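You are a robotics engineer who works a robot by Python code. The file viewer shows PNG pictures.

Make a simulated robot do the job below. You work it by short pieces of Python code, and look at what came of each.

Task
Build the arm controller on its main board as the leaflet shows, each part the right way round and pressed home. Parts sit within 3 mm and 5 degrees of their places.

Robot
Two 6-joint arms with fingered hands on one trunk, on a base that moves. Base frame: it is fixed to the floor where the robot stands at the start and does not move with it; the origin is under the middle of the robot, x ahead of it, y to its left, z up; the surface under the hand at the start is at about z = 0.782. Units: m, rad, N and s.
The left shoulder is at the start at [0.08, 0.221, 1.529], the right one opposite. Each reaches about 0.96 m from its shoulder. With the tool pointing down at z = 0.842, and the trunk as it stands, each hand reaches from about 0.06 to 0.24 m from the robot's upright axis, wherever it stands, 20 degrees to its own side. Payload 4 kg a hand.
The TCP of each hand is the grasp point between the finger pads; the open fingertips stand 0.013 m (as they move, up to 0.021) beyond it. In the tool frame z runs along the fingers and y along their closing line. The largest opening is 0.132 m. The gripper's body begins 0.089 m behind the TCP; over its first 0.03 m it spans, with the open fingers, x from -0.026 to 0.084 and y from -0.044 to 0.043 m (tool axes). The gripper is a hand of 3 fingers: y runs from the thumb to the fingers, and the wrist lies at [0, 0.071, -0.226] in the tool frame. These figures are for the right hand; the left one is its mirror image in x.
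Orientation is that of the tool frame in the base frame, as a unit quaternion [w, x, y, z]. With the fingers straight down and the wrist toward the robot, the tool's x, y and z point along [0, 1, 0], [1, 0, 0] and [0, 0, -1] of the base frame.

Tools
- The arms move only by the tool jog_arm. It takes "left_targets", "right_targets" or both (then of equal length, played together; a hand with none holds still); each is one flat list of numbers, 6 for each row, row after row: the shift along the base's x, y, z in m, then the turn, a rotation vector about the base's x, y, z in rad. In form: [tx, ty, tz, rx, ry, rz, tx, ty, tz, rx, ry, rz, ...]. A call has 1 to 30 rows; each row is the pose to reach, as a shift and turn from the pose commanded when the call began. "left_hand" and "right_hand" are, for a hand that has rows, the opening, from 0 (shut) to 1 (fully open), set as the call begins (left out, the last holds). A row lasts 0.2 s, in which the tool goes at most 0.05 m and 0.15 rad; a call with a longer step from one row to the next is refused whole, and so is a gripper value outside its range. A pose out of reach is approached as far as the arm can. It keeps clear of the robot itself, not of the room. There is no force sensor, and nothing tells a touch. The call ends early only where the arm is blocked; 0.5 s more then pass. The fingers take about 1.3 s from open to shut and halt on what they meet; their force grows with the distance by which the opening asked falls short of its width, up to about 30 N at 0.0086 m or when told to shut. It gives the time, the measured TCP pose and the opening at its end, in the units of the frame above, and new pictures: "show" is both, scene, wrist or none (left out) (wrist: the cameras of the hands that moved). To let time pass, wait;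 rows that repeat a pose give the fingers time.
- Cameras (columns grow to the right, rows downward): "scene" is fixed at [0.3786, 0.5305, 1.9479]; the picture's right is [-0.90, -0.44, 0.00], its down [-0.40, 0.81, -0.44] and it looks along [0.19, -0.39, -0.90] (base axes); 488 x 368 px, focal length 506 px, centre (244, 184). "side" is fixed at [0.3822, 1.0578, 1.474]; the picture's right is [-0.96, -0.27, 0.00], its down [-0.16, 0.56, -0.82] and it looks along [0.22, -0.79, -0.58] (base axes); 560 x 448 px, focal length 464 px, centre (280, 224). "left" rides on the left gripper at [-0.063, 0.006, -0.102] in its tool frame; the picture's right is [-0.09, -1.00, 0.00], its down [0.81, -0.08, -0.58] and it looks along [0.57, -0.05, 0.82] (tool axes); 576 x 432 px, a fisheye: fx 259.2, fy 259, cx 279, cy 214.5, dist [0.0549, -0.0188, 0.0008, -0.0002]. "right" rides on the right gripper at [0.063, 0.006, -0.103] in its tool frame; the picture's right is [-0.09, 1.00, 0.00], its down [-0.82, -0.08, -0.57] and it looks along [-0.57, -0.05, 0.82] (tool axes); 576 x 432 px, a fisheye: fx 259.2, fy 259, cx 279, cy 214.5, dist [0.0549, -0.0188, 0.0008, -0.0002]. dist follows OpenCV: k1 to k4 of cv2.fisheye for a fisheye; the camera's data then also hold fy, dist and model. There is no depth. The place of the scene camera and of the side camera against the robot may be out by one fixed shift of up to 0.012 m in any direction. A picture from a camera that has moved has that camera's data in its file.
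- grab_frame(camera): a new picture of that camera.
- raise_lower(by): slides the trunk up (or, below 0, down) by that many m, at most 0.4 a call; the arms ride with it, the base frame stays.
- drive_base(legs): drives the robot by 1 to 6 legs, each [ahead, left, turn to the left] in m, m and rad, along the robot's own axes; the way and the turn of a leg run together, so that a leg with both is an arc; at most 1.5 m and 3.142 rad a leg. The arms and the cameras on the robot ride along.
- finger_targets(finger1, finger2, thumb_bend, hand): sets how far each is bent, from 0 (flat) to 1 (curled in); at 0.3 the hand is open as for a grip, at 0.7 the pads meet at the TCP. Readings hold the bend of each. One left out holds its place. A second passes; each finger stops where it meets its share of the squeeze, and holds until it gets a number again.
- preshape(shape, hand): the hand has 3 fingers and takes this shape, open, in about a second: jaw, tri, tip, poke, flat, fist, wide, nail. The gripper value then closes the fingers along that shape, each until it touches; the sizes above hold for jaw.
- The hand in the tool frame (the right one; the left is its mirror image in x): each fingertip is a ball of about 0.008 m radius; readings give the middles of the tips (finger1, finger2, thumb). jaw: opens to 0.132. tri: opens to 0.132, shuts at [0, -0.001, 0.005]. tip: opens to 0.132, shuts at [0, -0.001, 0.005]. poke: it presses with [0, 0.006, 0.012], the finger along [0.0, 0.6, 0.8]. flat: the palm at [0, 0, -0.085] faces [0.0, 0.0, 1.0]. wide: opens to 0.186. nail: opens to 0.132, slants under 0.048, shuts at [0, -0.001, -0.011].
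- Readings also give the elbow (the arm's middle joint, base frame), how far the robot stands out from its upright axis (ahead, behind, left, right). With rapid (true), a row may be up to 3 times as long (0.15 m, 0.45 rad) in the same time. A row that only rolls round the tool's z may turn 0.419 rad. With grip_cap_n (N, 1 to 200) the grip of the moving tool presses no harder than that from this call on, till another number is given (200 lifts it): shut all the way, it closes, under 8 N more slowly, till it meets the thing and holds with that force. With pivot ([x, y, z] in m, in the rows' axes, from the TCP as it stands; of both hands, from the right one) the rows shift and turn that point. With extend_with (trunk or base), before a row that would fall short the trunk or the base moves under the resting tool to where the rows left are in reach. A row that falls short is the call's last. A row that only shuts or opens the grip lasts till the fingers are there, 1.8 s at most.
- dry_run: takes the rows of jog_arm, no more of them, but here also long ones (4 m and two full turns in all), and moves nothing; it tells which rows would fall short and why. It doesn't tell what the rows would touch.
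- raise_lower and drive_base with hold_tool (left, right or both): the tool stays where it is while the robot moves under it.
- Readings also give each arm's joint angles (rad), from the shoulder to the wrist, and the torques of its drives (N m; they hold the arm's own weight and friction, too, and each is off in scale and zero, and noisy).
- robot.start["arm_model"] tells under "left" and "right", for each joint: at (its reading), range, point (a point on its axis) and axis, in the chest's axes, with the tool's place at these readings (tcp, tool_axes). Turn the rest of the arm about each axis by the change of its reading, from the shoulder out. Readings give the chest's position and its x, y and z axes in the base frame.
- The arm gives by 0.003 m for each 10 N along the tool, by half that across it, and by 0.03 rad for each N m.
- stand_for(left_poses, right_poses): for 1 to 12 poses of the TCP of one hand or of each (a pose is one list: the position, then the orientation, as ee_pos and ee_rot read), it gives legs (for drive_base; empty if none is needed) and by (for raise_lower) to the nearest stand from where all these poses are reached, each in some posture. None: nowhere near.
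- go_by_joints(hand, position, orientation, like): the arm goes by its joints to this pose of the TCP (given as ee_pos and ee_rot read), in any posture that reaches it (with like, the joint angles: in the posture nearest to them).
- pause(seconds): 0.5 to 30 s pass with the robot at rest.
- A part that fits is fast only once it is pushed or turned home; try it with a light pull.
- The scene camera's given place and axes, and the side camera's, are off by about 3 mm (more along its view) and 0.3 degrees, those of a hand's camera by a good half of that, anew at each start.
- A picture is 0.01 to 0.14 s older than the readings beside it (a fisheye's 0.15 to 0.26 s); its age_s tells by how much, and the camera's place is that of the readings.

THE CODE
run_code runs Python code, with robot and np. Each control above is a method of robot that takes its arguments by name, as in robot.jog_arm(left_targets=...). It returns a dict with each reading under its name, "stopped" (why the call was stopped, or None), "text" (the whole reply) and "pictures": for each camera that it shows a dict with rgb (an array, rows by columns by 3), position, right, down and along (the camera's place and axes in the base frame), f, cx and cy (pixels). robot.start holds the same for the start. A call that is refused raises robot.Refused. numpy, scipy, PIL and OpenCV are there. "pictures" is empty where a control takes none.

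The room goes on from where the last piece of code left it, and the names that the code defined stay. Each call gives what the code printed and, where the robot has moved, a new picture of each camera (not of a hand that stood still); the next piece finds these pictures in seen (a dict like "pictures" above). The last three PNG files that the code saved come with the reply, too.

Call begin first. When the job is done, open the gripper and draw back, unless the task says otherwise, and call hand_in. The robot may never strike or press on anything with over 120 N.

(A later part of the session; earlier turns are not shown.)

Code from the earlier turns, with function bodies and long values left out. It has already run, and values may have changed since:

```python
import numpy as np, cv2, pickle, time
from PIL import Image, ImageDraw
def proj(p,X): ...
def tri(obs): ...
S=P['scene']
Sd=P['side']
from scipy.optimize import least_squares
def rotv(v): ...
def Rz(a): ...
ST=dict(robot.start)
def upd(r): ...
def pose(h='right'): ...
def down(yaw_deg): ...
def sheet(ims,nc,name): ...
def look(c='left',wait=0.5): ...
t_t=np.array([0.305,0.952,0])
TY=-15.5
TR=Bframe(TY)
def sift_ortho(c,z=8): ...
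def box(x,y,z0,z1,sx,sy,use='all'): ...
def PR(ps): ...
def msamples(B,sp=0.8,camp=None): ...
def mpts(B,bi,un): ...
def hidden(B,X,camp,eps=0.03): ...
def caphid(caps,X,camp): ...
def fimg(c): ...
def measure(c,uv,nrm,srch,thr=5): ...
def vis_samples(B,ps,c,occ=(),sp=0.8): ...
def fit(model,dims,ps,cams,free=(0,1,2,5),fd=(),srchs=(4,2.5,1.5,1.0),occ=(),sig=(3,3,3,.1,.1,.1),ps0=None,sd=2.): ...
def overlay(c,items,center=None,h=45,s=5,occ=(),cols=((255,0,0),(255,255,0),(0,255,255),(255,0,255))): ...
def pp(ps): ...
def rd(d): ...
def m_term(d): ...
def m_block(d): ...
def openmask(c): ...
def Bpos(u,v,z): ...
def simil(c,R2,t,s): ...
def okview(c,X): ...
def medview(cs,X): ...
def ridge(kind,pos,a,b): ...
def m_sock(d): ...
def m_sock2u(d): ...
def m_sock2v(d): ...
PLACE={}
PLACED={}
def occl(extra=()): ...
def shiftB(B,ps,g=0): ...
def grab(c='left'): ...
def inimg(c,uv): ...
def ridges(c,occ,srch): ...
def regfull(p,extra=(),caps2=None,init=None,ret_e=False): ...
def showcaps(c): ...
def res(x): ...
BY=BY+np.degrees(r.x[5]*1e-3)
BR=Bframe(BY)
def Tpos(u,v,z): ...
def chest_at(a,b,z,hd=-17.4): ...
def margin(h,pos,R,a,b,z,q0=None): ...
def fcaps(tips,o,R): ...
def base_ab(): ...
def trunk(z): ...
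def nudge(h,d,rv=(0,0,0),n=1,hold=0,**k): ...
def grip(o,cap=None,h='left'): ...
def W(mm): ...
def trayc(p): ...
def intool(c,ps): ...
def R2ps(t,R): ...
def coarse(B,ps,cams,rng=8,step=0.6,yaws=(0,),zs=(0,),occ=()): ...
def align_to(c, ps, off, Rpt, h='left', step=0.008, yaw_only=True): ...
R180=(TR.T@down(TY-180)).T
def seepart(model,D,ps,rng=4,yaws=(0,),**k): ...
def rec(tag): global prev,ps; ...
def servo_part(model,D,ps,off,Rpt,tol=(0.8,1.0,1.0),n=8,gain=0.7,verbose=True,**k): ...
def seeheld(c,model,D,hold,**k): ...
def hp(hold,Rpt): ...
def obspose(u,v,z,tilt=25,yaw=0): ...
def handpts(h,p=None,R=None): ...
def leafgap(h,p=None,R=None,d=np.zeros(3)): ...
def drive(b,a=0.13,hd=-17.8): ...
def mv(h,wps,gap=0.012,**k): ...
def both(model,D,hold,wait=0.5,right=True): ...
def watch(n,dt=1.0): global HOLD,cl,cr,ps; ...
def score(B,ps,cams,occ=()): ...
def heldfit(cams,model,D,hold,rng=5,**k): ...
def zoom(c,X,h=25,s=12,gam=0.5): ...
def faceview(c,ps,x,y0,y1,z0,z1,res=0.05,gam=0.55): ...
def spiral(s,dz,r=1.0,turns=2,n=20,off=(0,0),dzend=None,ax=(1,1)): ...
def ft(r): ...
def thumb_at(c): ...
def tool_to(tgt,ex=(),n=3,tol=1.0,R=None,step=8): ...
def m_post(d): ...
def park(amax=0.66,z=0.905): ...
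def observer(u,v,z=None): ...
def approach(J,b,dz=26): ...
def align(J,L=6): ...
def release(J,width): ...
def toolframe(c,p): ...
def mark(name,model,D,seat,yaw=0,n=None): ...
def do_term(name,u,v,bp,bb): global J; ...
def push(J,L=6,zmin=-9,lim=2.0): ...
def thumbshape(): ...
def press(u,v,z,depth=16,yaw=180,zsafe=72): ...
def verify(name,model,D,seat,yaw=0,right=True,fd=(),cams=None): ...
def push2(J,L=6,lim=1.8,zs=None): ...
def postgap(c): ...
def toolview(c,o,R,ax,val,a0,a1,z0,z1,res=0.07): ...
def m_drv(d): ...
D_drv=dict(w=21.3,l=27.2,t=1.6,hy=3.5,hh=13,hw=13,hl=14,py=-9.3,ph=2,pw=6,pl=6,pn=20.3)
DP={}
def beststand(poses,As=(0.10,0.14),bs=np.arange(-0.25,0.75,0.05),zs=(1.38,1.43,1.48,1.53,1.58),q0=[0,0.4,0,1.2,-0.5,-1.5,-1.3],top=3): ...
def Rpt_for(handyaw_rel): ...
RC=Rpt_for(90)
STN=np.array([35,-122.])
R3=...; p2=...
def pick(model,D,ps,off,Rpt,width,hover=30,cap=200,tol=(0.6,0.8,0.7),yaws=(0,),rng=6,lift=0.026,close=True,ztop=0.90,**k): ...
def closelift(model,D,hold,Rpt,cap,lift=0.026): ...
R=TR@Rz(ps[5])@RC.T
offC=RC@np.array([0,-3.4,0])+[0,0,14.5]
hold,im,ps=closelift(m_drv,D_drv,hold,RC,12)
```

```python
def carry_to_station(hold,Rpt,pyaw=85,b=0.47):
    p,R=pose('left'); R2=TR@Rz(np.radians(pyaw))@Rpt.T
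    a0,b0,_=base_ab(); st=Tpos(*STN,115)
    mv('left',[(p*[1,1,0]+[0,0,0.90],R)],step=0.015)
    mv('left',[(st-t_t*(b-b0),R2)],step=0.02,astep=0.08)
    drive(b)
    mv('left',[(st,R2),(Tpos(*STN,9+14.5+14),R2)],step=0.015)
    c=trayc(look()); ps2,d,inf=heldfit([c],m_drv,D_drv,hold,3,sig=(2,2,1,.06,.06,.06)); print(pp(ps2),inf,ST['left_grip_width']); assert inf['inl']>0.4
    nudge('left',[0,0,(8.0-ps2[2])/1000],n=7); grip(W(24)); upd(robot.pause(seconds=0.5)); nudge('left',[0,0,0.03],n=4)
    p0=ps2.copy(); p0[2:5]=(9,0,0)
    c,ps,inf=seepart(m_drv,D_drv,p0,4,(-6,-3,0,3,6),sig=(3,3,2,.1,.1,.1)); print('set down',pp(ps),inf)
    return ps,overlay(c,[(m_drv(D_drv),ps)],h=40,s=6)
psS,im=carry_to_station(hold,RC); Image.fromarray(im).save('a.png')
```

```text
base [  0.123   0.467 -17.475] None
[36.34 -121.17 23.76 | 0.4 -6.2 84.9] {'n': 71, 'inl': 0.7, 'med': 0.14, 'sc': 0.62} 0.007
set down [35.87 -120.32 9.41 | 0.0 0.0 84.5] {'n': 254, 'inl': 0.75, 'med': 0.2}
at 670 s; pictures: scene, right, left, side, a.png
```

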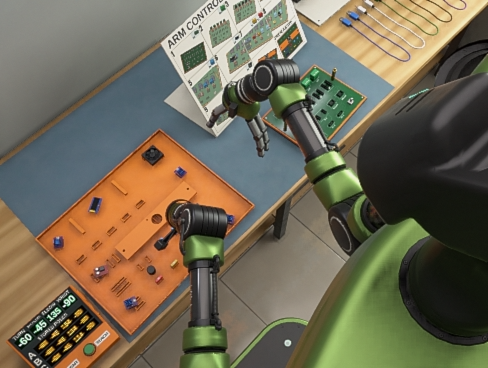

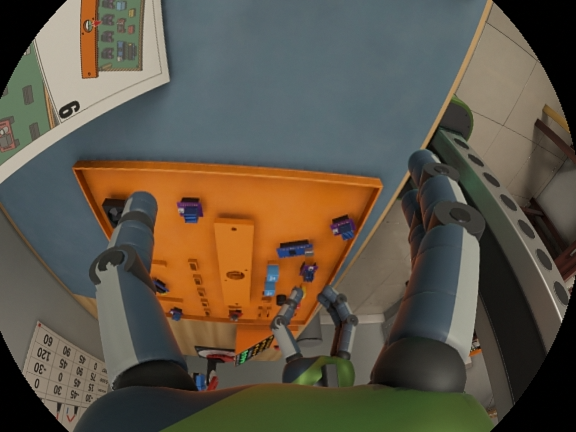

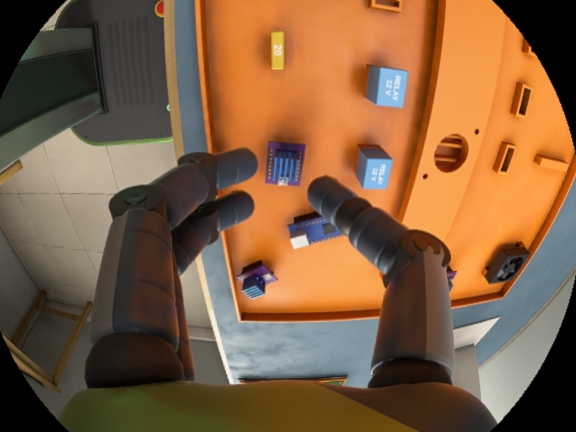

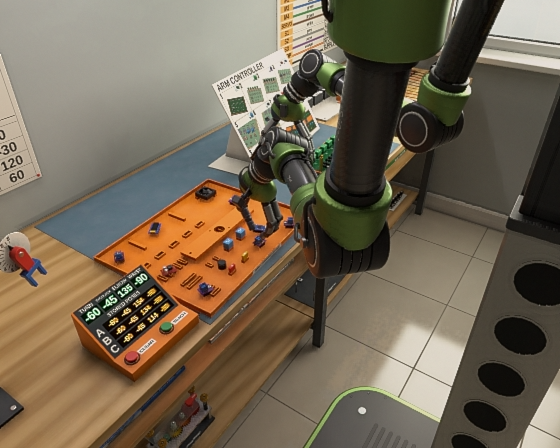

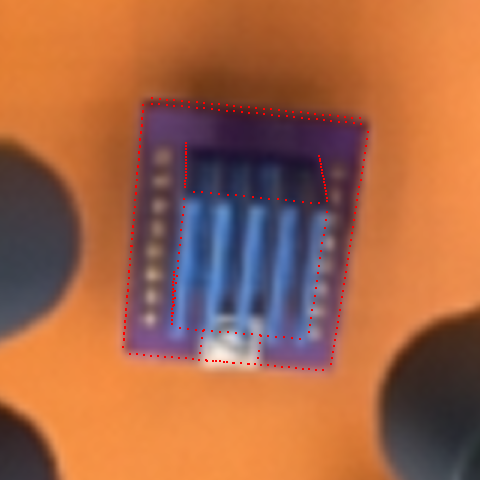

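```python
def mfit(model,dims,ps,cams,fd,free=(0,1,2,5),srchs=(2.5,1.5,1,1),rng=3):
    ps=np.array(ps,float); dims=dict(dims); d0=dict(dims); free=list(free); n=len(cams); sc=np.array([1,1,1,.05,.05,.05])
    T=np.array([coarse(model(dims),ps,[c],rng,0.5)[:3]-ps[:3] for c in cams])
    for sr in srchs:
        B=model(dims); ob=[]
        for c,t in zip(cams,T):
            bi,un,uv,nr=vis_samples(B,ps+np.r_[t,0,0,0],c); off,w=measure(c,uv,nr,sr); k=w>0; ob.append((c,bi[k],un[k],uv[k]+nr[k]*off[k,None],nr[k],w[k]))
        def unp(x):
            p=ps.copy(); p[free]+=x[:len(free)]*sc[free]; d=dict(dims)
            for k,v in zip(fd,x[len(free):]): d[k]=dims[k]+v
            return p,d,T+x[-3*n:].reshape(n,3)
        def res(x):
            p,d,t=unp(x); BB=model(d); R=PR(p)
            r=np.concatenate([((proj(c,mpts(BB,bi,un)@R.T+p[:3]+tt)-uv)*nr).sum(1)*w for (c,bi,un,uv,nr,w),tt in zip(ob,t)]); f=max(0.3,sr/4)
            return np.r_[np.sign(r)*f*np.sqrt(np.log1p((r/f)**2)),t.ravel()*0.8,[0.2*(d[k]-d0[k]) for k in fd]]
        r=least_squares(res,np.zeros(len(free)+len(fd)+3*n)); ps,dims,T=unp(r.x)
    return ps,dims,T
def views_around(u,v,z,lst):
    out=[]
    for du,dv,dz,yw in lst:
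        mv('left',[(Tpos(u+du,v+dv,z+dz),down(TY+yw))]); out.append(trayc(look()))
    return out
VS_=views_around(36,-120,9,[(0,0,42,-185),(45,0,42,-185),(-45,0,42,-185),(-10,-45,42,-170),(20,45,42,-165),(-25,-20,42,-150)])
def m_drv(d): return [box(0,0,-d['t'],0,d['w'],d['l']),box(0,d['hy'],0,d['hh'],d['hw'],d['hl'],'nobot'),box(0,d['py'],0,d['ph'],d['pw'],d['pw'],'top')]+[box(s*8.65,0,-d['t']-d['pl'],-d['t'],2.6,d['pn'],'notop') for s in(-1,1)]
def m_drv(d):
    B=[box(0,0,-d['t'],0,d['w'],d['l']),box(0,d['hy'],0,d['hb'],d['hw'],d['hl'],'none'),box(0,d['py'],0,d['ph'],d['pw'],d['pw'],'top')]
    B+=[box(s*8.65,0,-d['t']-d['pl'],-d['t'],2.6,d['pn'],'notop') for s in(-1,1)]
    return B+[box(k*(d['hw']-d['ft'])/4,d['hy'],d['hb'],d['hh'],d['ft'],d['hl'],'nobot' if abs(k)==2 else 'top') for k in(-2,-1,0,1,2)]
best=None
for hh in(13.5,15,16.5):
    r=mfit(m_drv,D_drv|dict(hh=hh,hb=5,ft=1.1),psS,VS_,('w','l','hy','hh','hw','hl','py','ph','pw','ft')); s=np.mean([score(m_drv(r[1]),r[0]+np.r_[t,0,0,0],[c]) for c,t in zip(VS_,r[2])]); print(round(s,3),pp(r[0]),rd(r[1]))
    if best is None or s>best[0]: best=(s,r)
ps,d,T=best[1]; sheet([overlay(c,[(m_drv(d),ps+np.r_[t,0,0,0])],h=36,s=6) for c,t in zip(VS_,T)],3,'a.png')
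```

```text
0.757 [36.69 -121.00 7.64 | 0.0 0.0 84.4] {'w': 22.22, 'l': 28.09, 't': 1.6, 'hy': 3.93, 'hh': 13.95, 'hw': 13.15, 'hl': 14.62, 'py': -10.25, 'ph': 2.53, 'pw': 6.11, 'pl': 6.0, 'pn': 20.3, 'hb': 5.0, 'ft': 1.26}
0.755 [36.53 -120.97 7.78 | 0.0 0.0 84.4] {'w': 22.19, 'l': 28.03, 't': 1.6, 'hy': 3.5, 'hh': 13.94, 'hw': 13.14, 'hl': 13.61, 'py': -10.22, 'ph': 2.57, 'pw': 6.1, 'pl': 6.0, 'pn': 20.3, 'hb': 5.0, 'ft': 1.25}
0.711 [36.90 -120.81 7.08 | 0.0 0.0 84.3] {'w': 22.3, 'l': 28.23, 't': 1.6, 'hy': 3.4, 'hh': 15.76, 'hw': 13.06, 'hl': 14.57, 'py': -10.44, 'ph': 2.2, 'pw': 6.14, 'pl': 6.0, 'pn': 20.3, 'hb': 5.0, 'ft': 1.25}
at 680 s; pictures: scene, left, side, a.png
```

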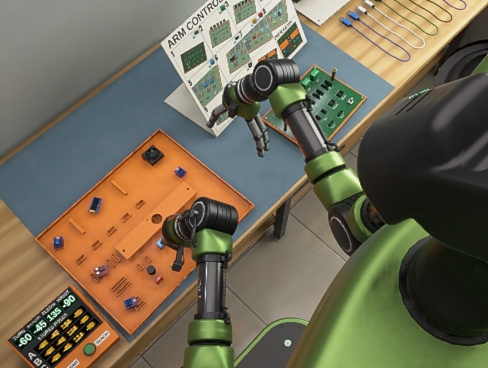

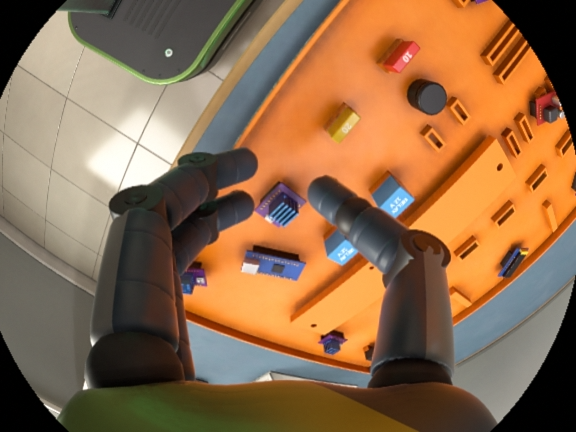

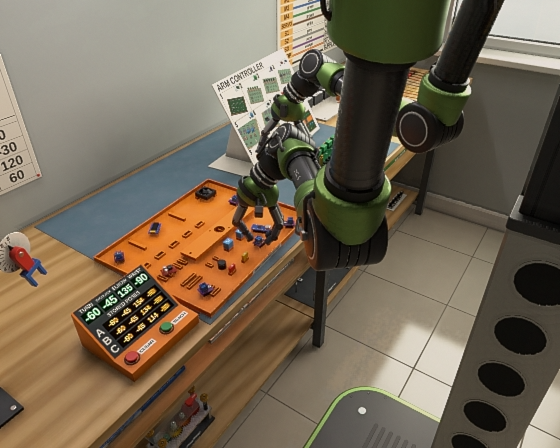

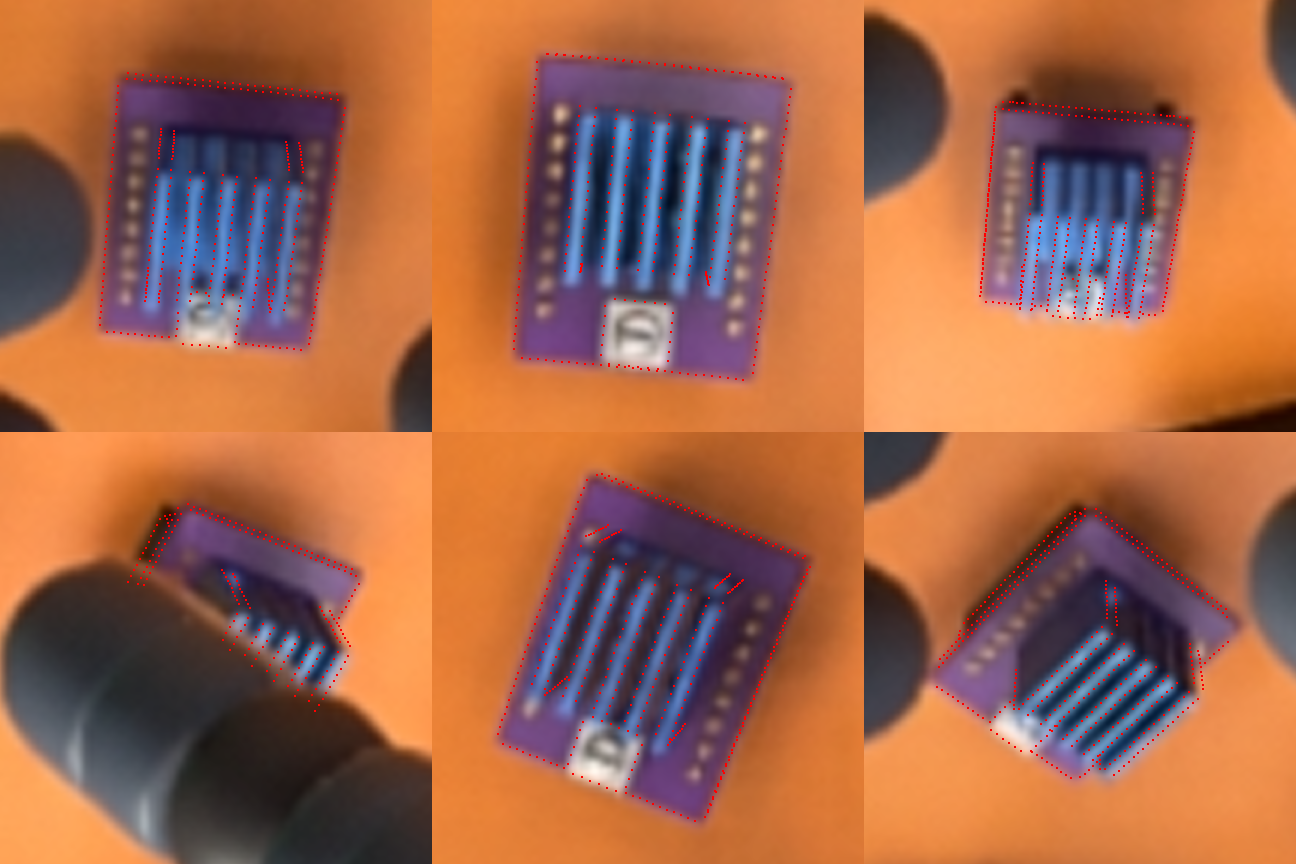

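```python
D_drv.update(w=22.1,l=28,hy=3.4,hh=14,hw=13.1,hl=14,py=-10.2,ph=2.5,pw=6.1,hb=5,ft=1.25)
RB=R180@rotv([np.radians(5),0,0]); offB=np.array([0,1,4.5])-RB@np.array([0,3.4,11.5])
def regrip(psS,b=0.03):
    park(); drive(b); p0=psS.copy(); p0[2]=9
    return pick(m_drv,D_drv,p0,offB,RB,25,cap=8,sig=(3,3,1.5,.1,.1,.1))
hold,im,ps=regrip(psS); print(ST['left_fingertips']); Image.fromarray(im).save('a.png')
```

```text
base [  0.128   0.033 -18.163] None
found [35.28 -122.01 9.45 | 0.0 0.0 84.7] {'n': 326, 'inl': 0.74, 'med': 0.21}
before grip [-0.06 -4.19 -16.16 | 0.1 0.0 0.4] [36.37 -123.50 8.27 | 0.0 0.0 85.2]
width 0.0071
held [36.28 -122.71 34.91 | -4.0 -0.6 85.9] [-0.62 -6.94 -16.14 | -4.0 -0.6 1.1] {'n': 87, 'inl': 0.49, 'med': 0.34, 'sc': 0.5} 0.0063
[[-0.0118, 0.0058, 0.0038], [0.0127, 0.0132, 0.0047], [0.0003, -0.0115, 0.0029]]
at 698 s; pictures: scene, right, left, side, a.png
```

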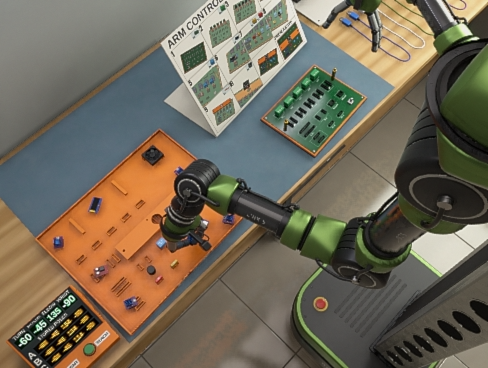

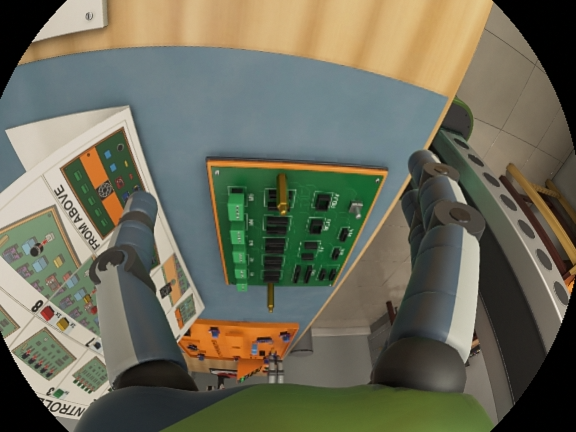

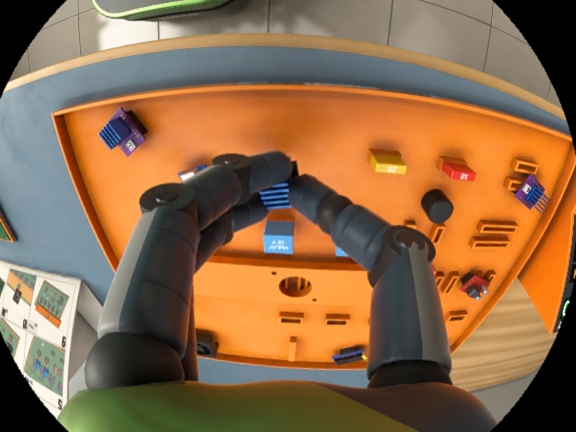

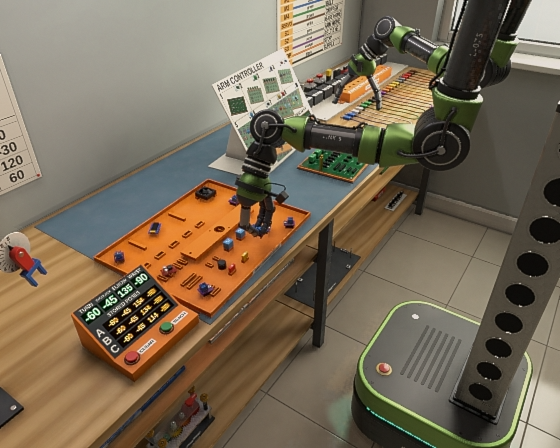

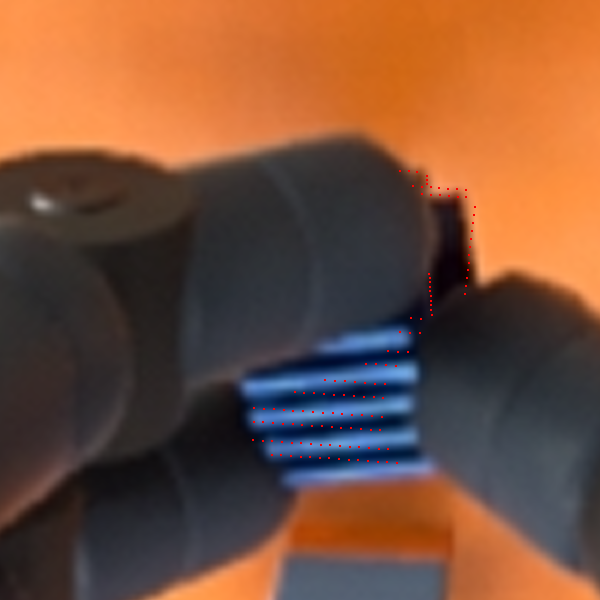

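```python
nudge('left',[0,0,-0.026],n=8); grip(W(25)); upd(robot.pause(seconds=0.5)); nudge('left',[0,0,0.02],n=4)
p0=psS.copy(); p0[2]=9
c,ps,inf=seepart(m_drv,D_drv,p0,5,np.arange(-24,25,3),sig=(3,3,1.5,.1,.1,.1)); print(pp(ps),inf); assert inf['inl']>0.55
c,ps=servo_part(m_drv,D_drv,ps,offB+[0,0,15],RB,tol=(1,1,3),n=3,verbose=False,sig=(3,3,1.5,.1,.1,.1))
c,ps=servo_part(m_drv,D_drv,ps,offB,RB,tol=(0.4,0.8,0.7),n=7,verbose=False,sig=(3,3,1.5,.1,.1,.1)); hold=intool(c,ps); print(hp(hold,RB),pp(ps))
grip(W(7.5),200); upd(robot.pause(seconds=0.5)); print(ST['left_grip_width'],ST['left_fingertips'])
c1=trayc(look()); nudge('left',[0,0,0.02],n=5)
c=trayc(look()); ps2,d,inf=heldfit([c],m_drv,D_drv,hold,3,sig=(2,2,1,.06,.06,.06)); hold=intool(c,ps2); print('held',pp(ps2),hp(hold,RB),inf,ST['left_grip_width'],ST['left_fingertips'])
sheet([overlay(c1,[(m_drv(D_drv),ps)],h=45,s=6),overlay(c,[(m_drv(D_drv),ps2)],h=45,s=6)],2,'a.png')
```

```text
[36.33 -119.14 9.74 | 0.0 0.0 98.2] {'n': 367, 'inl': 0.81, 'med': 0.2}
[0.21 -5.38 -15.88 | 0.1 0.0 0.2] [36.47 -120.08 8.54 | 0.0 0.0 98.3]
0.0087 [[-0.0123, 0.0065, 0.0041], [0.0111, 0.0138, 0.005], [0.0, -0.0111, 0.0027]]
held [36.97 -118.50 28.07 | -2.7 -0.3 106.5] [0.37 -5.04 -15.37 | -2.5 -0.3 8.5] {'n': 176, 'inl': 0.88, 'med': 0.17, 'sc': 0.81} 0.0103 [[-0.0119, 0.0093, 0.0045], [0.0111, 0.0138, 0.005], [-0.0002, -0.0123, 0.0032]]
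at 714 s; pictures: scene, left, side, a.png
```

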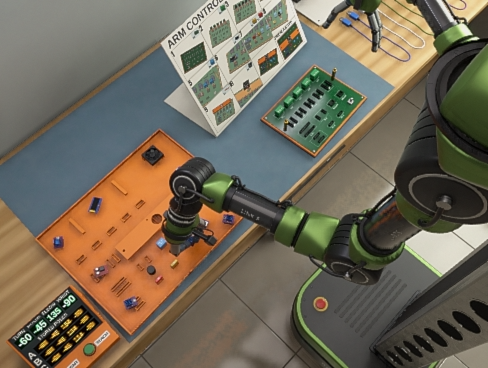

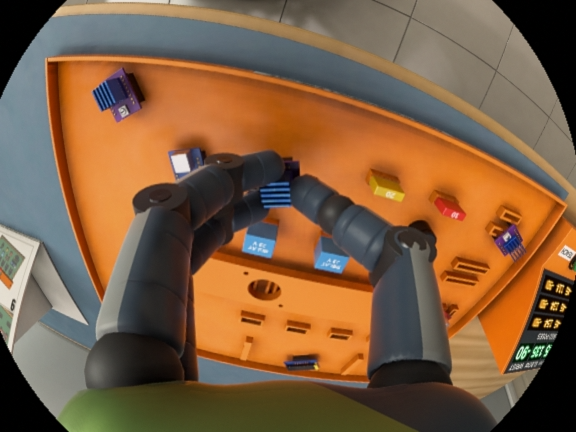

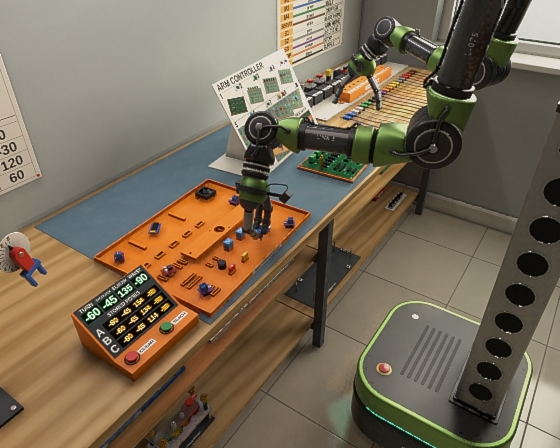

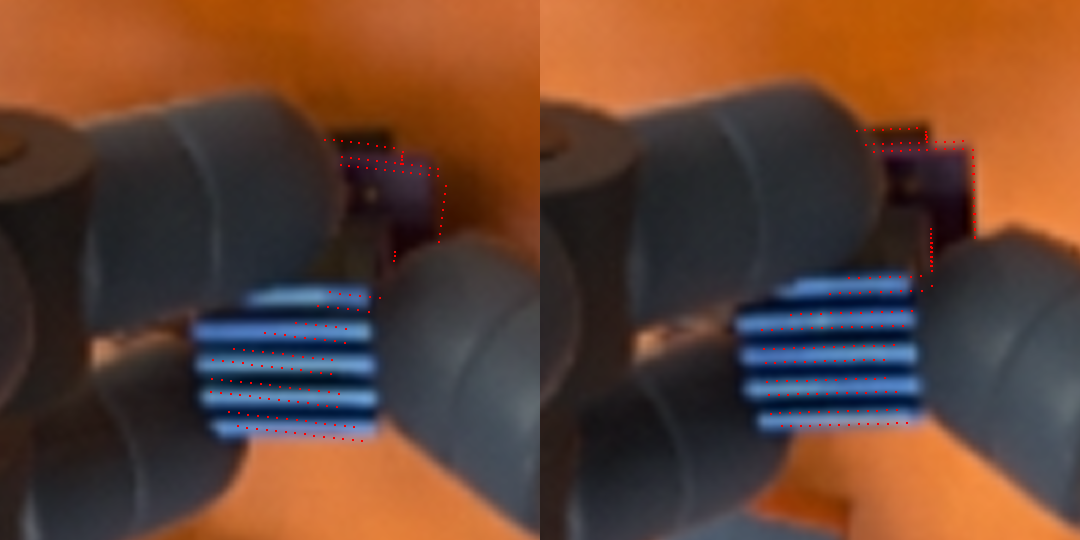

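```python
def regrip_here(off,Rpt,opening,drop):
    nudge('left',[0,0,-drop],n=6); grip(W(25)); upd(robot.pause(seconds=0.5)); nudge('left',[0,0,0.016],n=4)
    p0=ps2.copy(); p0[2:5]=(9,0,0); kw=dict(sig=(3,3,1.5,.1,.1,.1))
    c,ps,inf=seepart(m_drv,D_drv,p0,4,np.arange(-9,10,3),**kw); print(pp(ps),inf); assert inf['inl']>0.55
    c,ps=servo_part(m_drv,D_drv,ps,off+[0,0,15],Rpt,tol=(1,1,3),n=3,verbose=False,**kw)
    c,ps=servo_part(m_drv,D_drv,ps,off,Rpt,tol=(0.35,0.8,0.7),n=7,verbose=False,**kw); hold=intool(c,ps); print(hp(hold,Rpt),pp(ps))
    return closelift2(m_drv,D_drv,hold,Rpt,opening,0.02)
def closelift2(model,D,hold,Rpt,opening,lift=0.026,cap=200):
    grip(W(opening),cap); upd(robot.pause(seconds=0.5)); print(ST['left_grip_width'],ST['left_fingertips'])
    nudge('left',[0,0,lift],n=5)
    c=trayc(look()); o,R=toolframe(c,c['raw']); p0=coarse(model(D),R2ps(o+R@hold[0],R@hold[1]),[c],3,0.5,yaws=(-9,-6,-3,0,3,6,9))
    ps2,d,inf=heldfit([c],model,D,intool(c,p0),1,sig=(2,2,1,.06,.06,.06)); hold=intool(c,ps2); print('held',pp(ps2),hp(hold,Rpt),inf,ST['left_grip_width'],ST['left_fingertips'])
    return hold,overlay(c,[(model(D),ps2)],h=45,s=6),ps2
hold,im,ps2=regrip_here(offB+[-1.1,0,0],RB,7.5,0.020); Image.fromarray(im).save('a.png')
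```

```text
[34.18 -118.47 9.65 | 0.0 0.0 110.7] {'n': 354, 'inl': 0.74, 'med': 0.21}
[-1.02 -5.36 -16.55 | -0.1 -0.1 -0.7] [35.30 -117.05 8.92 | 0.0 0.0 111.1]
0.009 [[-0.0121, 0.0086, 0.0042], [0.0123, 0.0134, 0.0049], [-0.0004, -0.0131, 0.0028]]
held [33.89 -117.51 30.19 | -0.4 1.8 119.3] [-0.82 -3.82 -15.13 | -0.4 1.8 7.6] {'n': 192, 'inl': 0.88, 'med': 0.23, 'sc': 0.79} 0.0097 [[-0.0121, 0.0086, 0.0042], [0.0115, 0.0123, 0.0052], [-0.0005, -0.0142, 0.0034]]
at 729 s; pictures: scene, left, side, a.png
```

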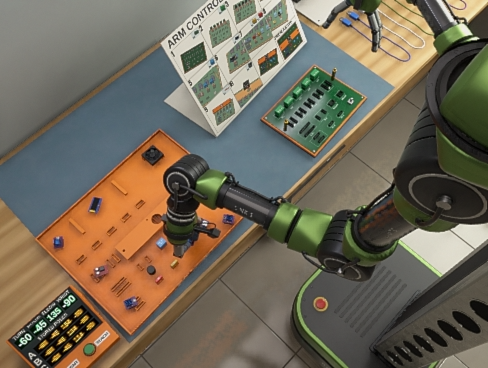

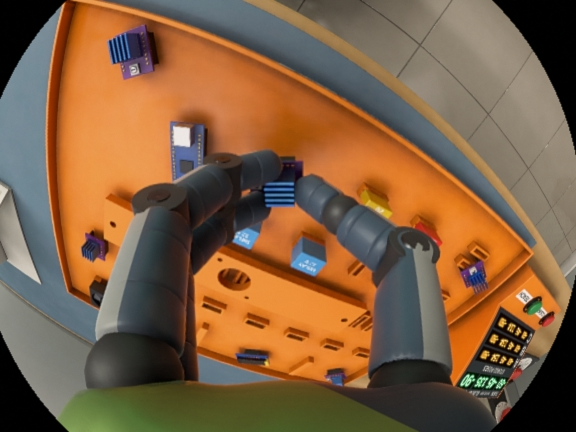

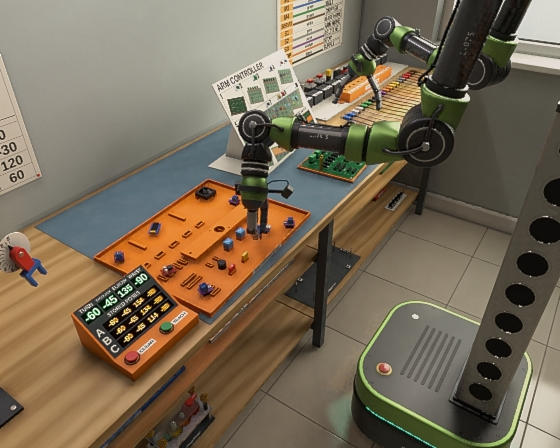

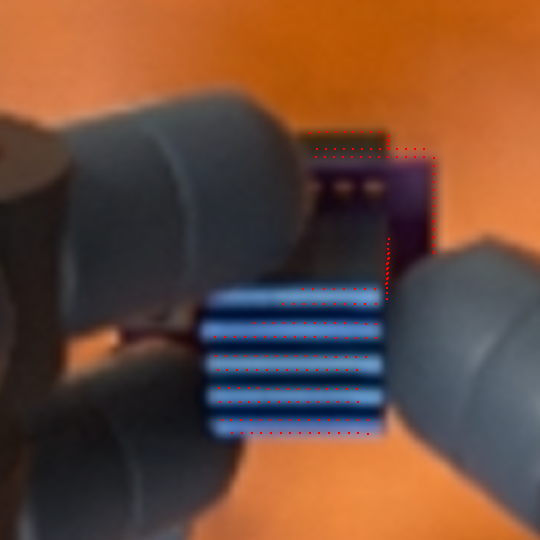

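```python
def approach(J,b,dz=26,obs=None):
    p,R=pose('left'); mv('left',[(p*[1,1,0]+[0,0,0.905],R)],step=0.015); park()
    if abs(base_ab()[1]-b)>0.025: drive(b)
    u,v=J.uv; observer(*(obs or (u,v)))
    R=BR@Rz(J.yaw)@J.hold[1].T; tcp=Bpos(u,v,J.seat+dz)-R@J.hold[0]/1000
    mv('left',[(tcp*[1,1,0]+[0,0,0.90],R)],step=0.025,astep=0.08); mv('left',[(tcp,R)],step=0.012)
    J.est=None; J.n=0; J.see(rng=3)
J=Job('d4',m_drv,D_drv,hold,RB,7.6,9.6); approach(J,0.02,dz=24,obs=(80,62)); print(postgap(J.cl)); J.show('b.png',sc=7)
align(J); print(postgap(J.cl)); J.show(sc=7)
```

```text
d4 tip err [ 0.48 -1.48] dz 22.94 ang [-2.1 -0.2  5.4] | cmd err [ 0.48 -1.48] dz 22.9| inl 0.74 hold [-1.26 -4.14 -14.37 | -2.5 1.8 13.1]
5.998736215437409
  d4 tip err [-0.12 -1.31] dz 12.89 ang [-1.2  0.   1.3] | cmd err [-0.12 -1.31] dz 12.9| inl 0.72 hold [-0.31 -4.19 -15.71 | -3.4 1.6 13.9]
  d4 tip err [ 0.51 -0.41] dz 9.48 ang [-0.5 -0.5  0.7] | cmd err [ 0.25 -0.21] dz 9.5| inl 0.76 hold [-0.15 -4.14 -15.78 | -3.4 1.0 13.8]
  d4 tip err [0.36 1.25] dz 10.69 ang [ 1.  -1.3 -0.4] | cmd err [0.12 0.42] dz 10.8| inl 0.78 hold [-0.18 -3.73 -15.75 | -2.0 0.2 13.2]
  d4 tip err [ 0.69 -0.22] dz 9.81 ang [-1.1 -0.2 -0.2] | cmd err [ 0.21 -0.07] dz 9.6| inl 0.72 hold [-0.30 -4.19 -15.48 | -3.6 0.8 13.4]
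7.506766188992039
at 746 s; pictures: scene, right, left, side, b.png, a.png
```

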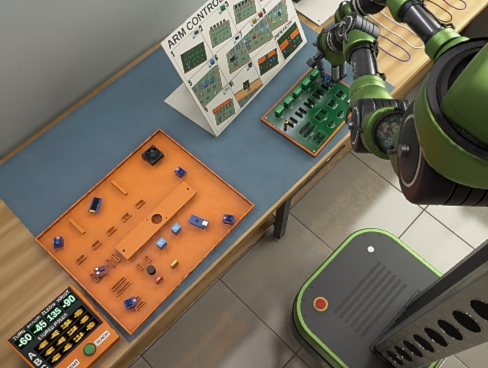

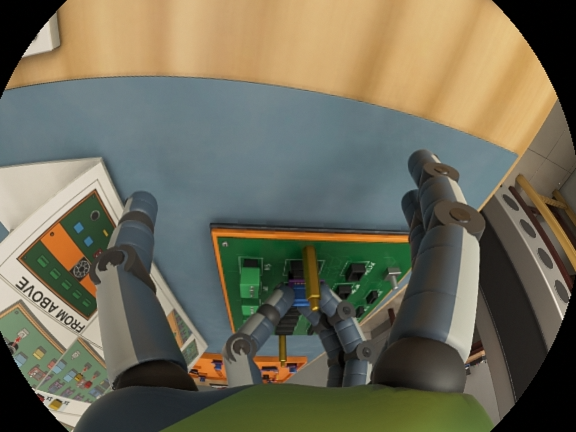

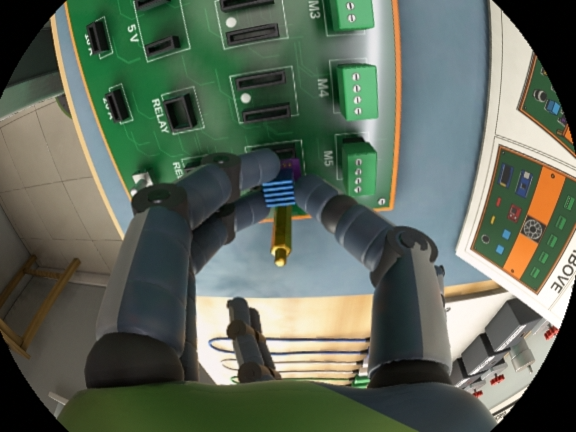

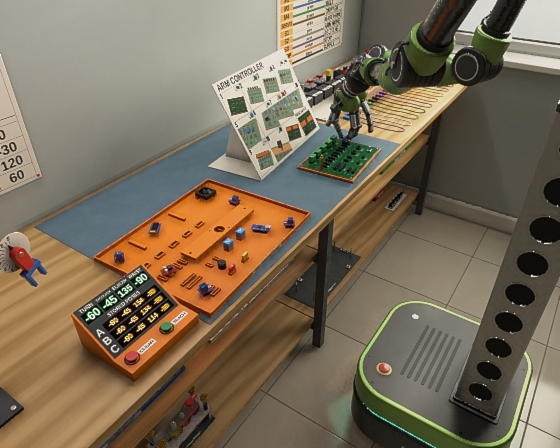

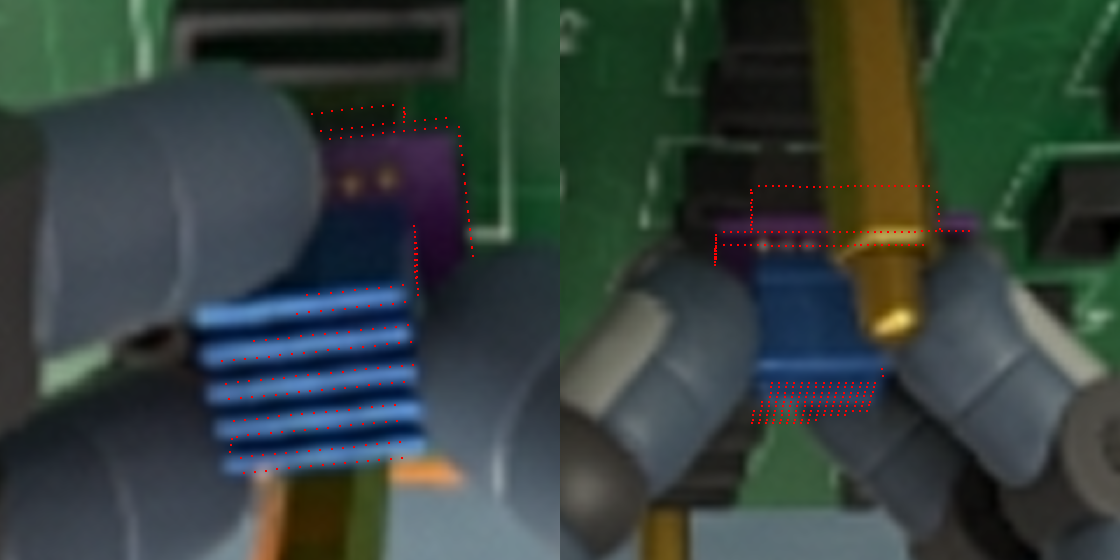

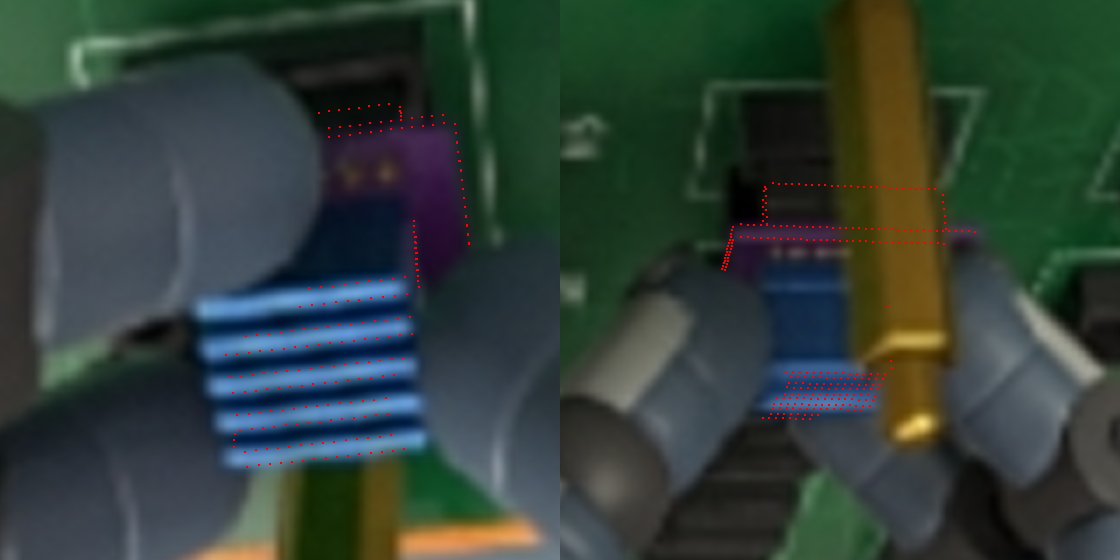

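```python
J.cmd(7.5,rot=0.4,step=1.2); J.see()
J.cmd(3.5,step=1.0); J.see(free=False); J.show('b.png',sc=6)
J.cmd(0.5,step=1.0); J.see(free=False); print(ST['left_joint torques'],ST['left_fingertips']); J.show(sc=6)
```

```text
d4 tip err [-0.97  0.01] dz 7.80 ang [-1.1  0.7 -0.2] | cmd err [-0.29  0.  ] dz 7.6| inl 0.73 hold [-0.34 -4.23 -15.55 | -4.0 1.2 13.4]
  d4 tip err [ 1.01 -0.05] dz 2.19 ang [-0.3  0.2 -0.5] | cmd err [0. 0.] dz 3.5| inl 0.77 hold [0.50 -4.18 -17.03 | -3.1 0.8 13.1]
  d4 tip err [-0.45  0.22] dz 3.09 ang [1.7 0.6 0.6] | cmd err [0. 0.] dz 0.5| inl 0.79 hold [-0.70 -4.97 -15.60 | -1.0 1.3 14.2]
[-0.57, 18.34, -0.74, 6.06, 0.01, 1.04, 0.31] [[-0.0117, 0.0093, 0.0049], [0.0116, 0.0128, 0.0056], [-0.0006, -0.0142, 0.0045]]
at 750 s; pictures: scene, left, side, b.png, a.png
```

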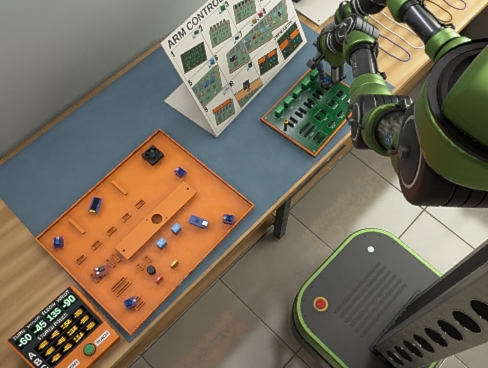

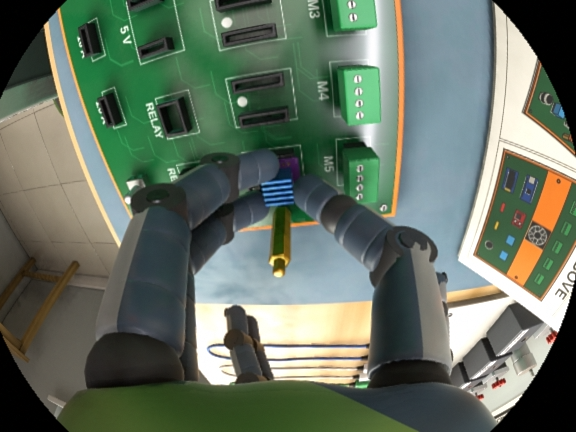

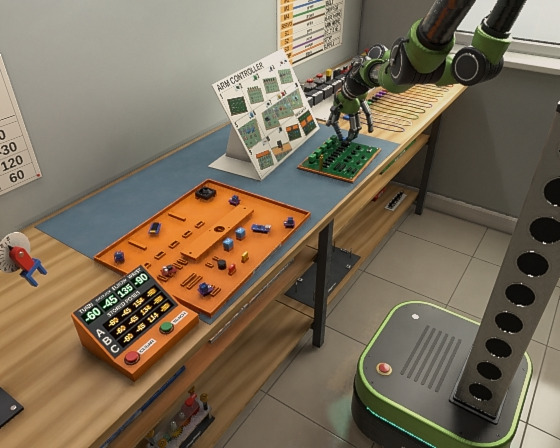

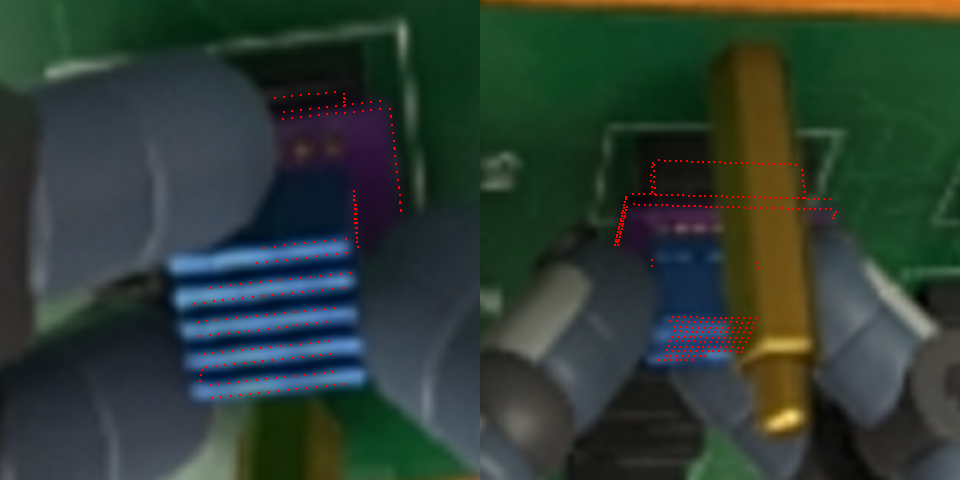

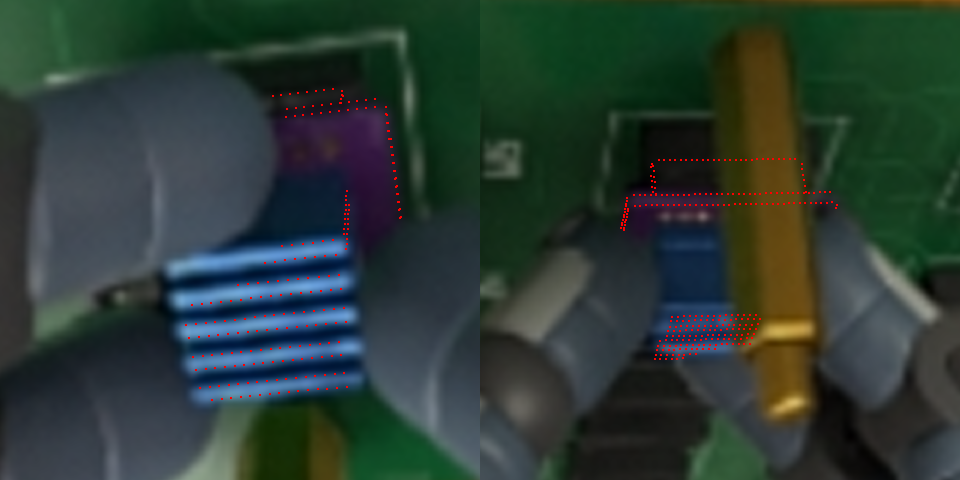

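```python
J.cmd(2.5,step=2); grip(W(17)); upd(robot.pause(seconds=0.5)); nudge('left',[0,0,0.024],n=6); nudge('left',[0,0,0.03],n=2)
def verify(name,model,D,seat,yaw=0,right=True,fd=(),cams=None,zs=(0,)):
    keep=PLACED.pop(name,None)
    ps0=np.array([*PLACE[name],seat,0,0,np.radians(yaw)]); ex=shiftB(model(D),ps0+[0,0,np.mean(zs),0,0,0],1.5)
    if cams is None:
        pl=look('left'); cl=regfull(pl,ex); cams=[cl]
        if right: cams.append(regfull(grab('right'),ex,caps2=cl['caps']))
    best=None; pc=coarse(model(D),ps0,cams,3.0,0.5,zs=zs,occ=occl())
    for k,p in enumerate([pc]+[ps0+[0,0,z,0,0,0] for z in sorted(set(zs)|{1.2})]):
        r=fit(model,D,p,cams,free=(0,1,2,3,4,5),sig=(1,1,3,.03,.03,.03),srchs=(1.5,1.2,1),occ=occl(),fd=fd); s=score(model(r[1]),r[0],cams,occl())
        if best is None or s>best[0]: best=(s,r)
    ps,d,inf=best[1]; print('VERIFY',name,'off',pp(ps-ps0),inf,'sc %.2f'%best[0],rd(d) if fd else '')
    if keep is not None: PLACED[name]=keep
    return ps,cams
ps,cams=verify('d4',m_drv,D_drv,9.6,zs=(0,1.5,3,4.5))
sheet([overlay(c,[(m_drv(D_drv),ps)],h=36,s=7) for c in cams],2,'a.png')
```

```text
VERIFY d4 off [0.36 -0.13 3.88 | 1.0 -2.9 0.7] {'n': 606, 'inl': 0.73, 'med': 0.25} sc 0.65
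at 755 s; pictures: scene, left, side, a.png
```

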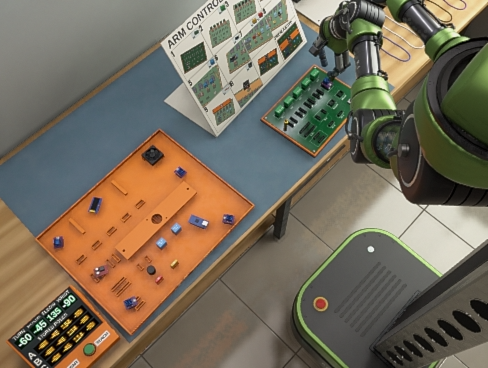

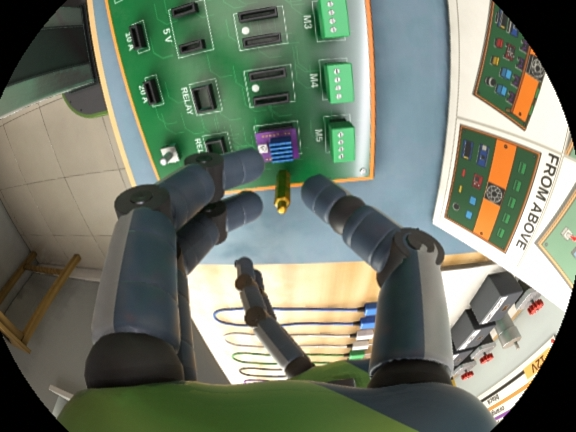

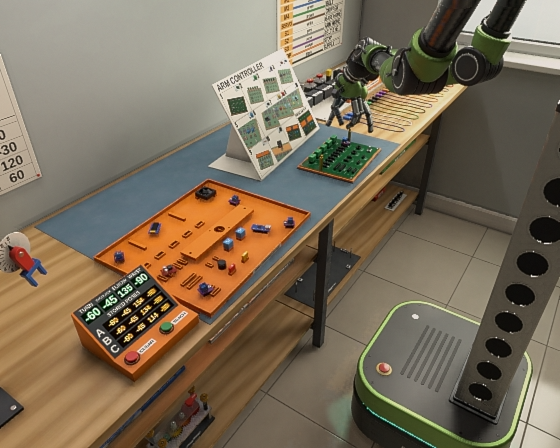

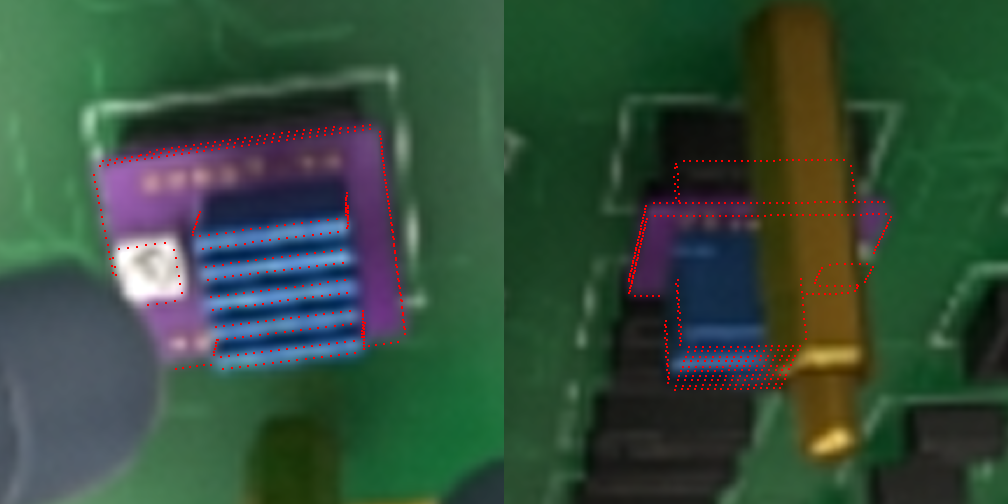

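```python
mv('left',[(Bpos(60,0,95),down(BY-180))]); thumbshape()
press(80,21.0,23.6+3.3,15+3.3)
ps,cams=verify('d4',m_drv,D_drv,9.6,fd=('hh','hy','hl','w','l'))
sheet([overlay(c,[(m_drv(D_drv),np.array([80,18,9.6,0,0,0]))],h=36,s=7,occ=occl()) for c in cams],2,'a.png')
```

```text
press 80 21.0 dtorque [-12.5 -10.3] thumb [  0.4 -28.6   4.7]
VERIFY d4 off [0.11 -0.16 2.93 | -1.2 0.2 -0.4] {'n': 608, 'inl': 0.65, 'med': 0.26} sc 0.61 {'w': 21.88, 'l': 27.87, 't': 1.6, 'hy': 3.15, 'hh': 13.23, 'hw': 13.1, 'hl': 13.87, 'py': -10.2, 'ph': 2.5, 'pw': 6.1, 'pl': 6.0, 'pn': 20.3, 'hb': 5.0, 'ft': 1.25}
at 772 s; pictures: scene, left, side, a.png
```

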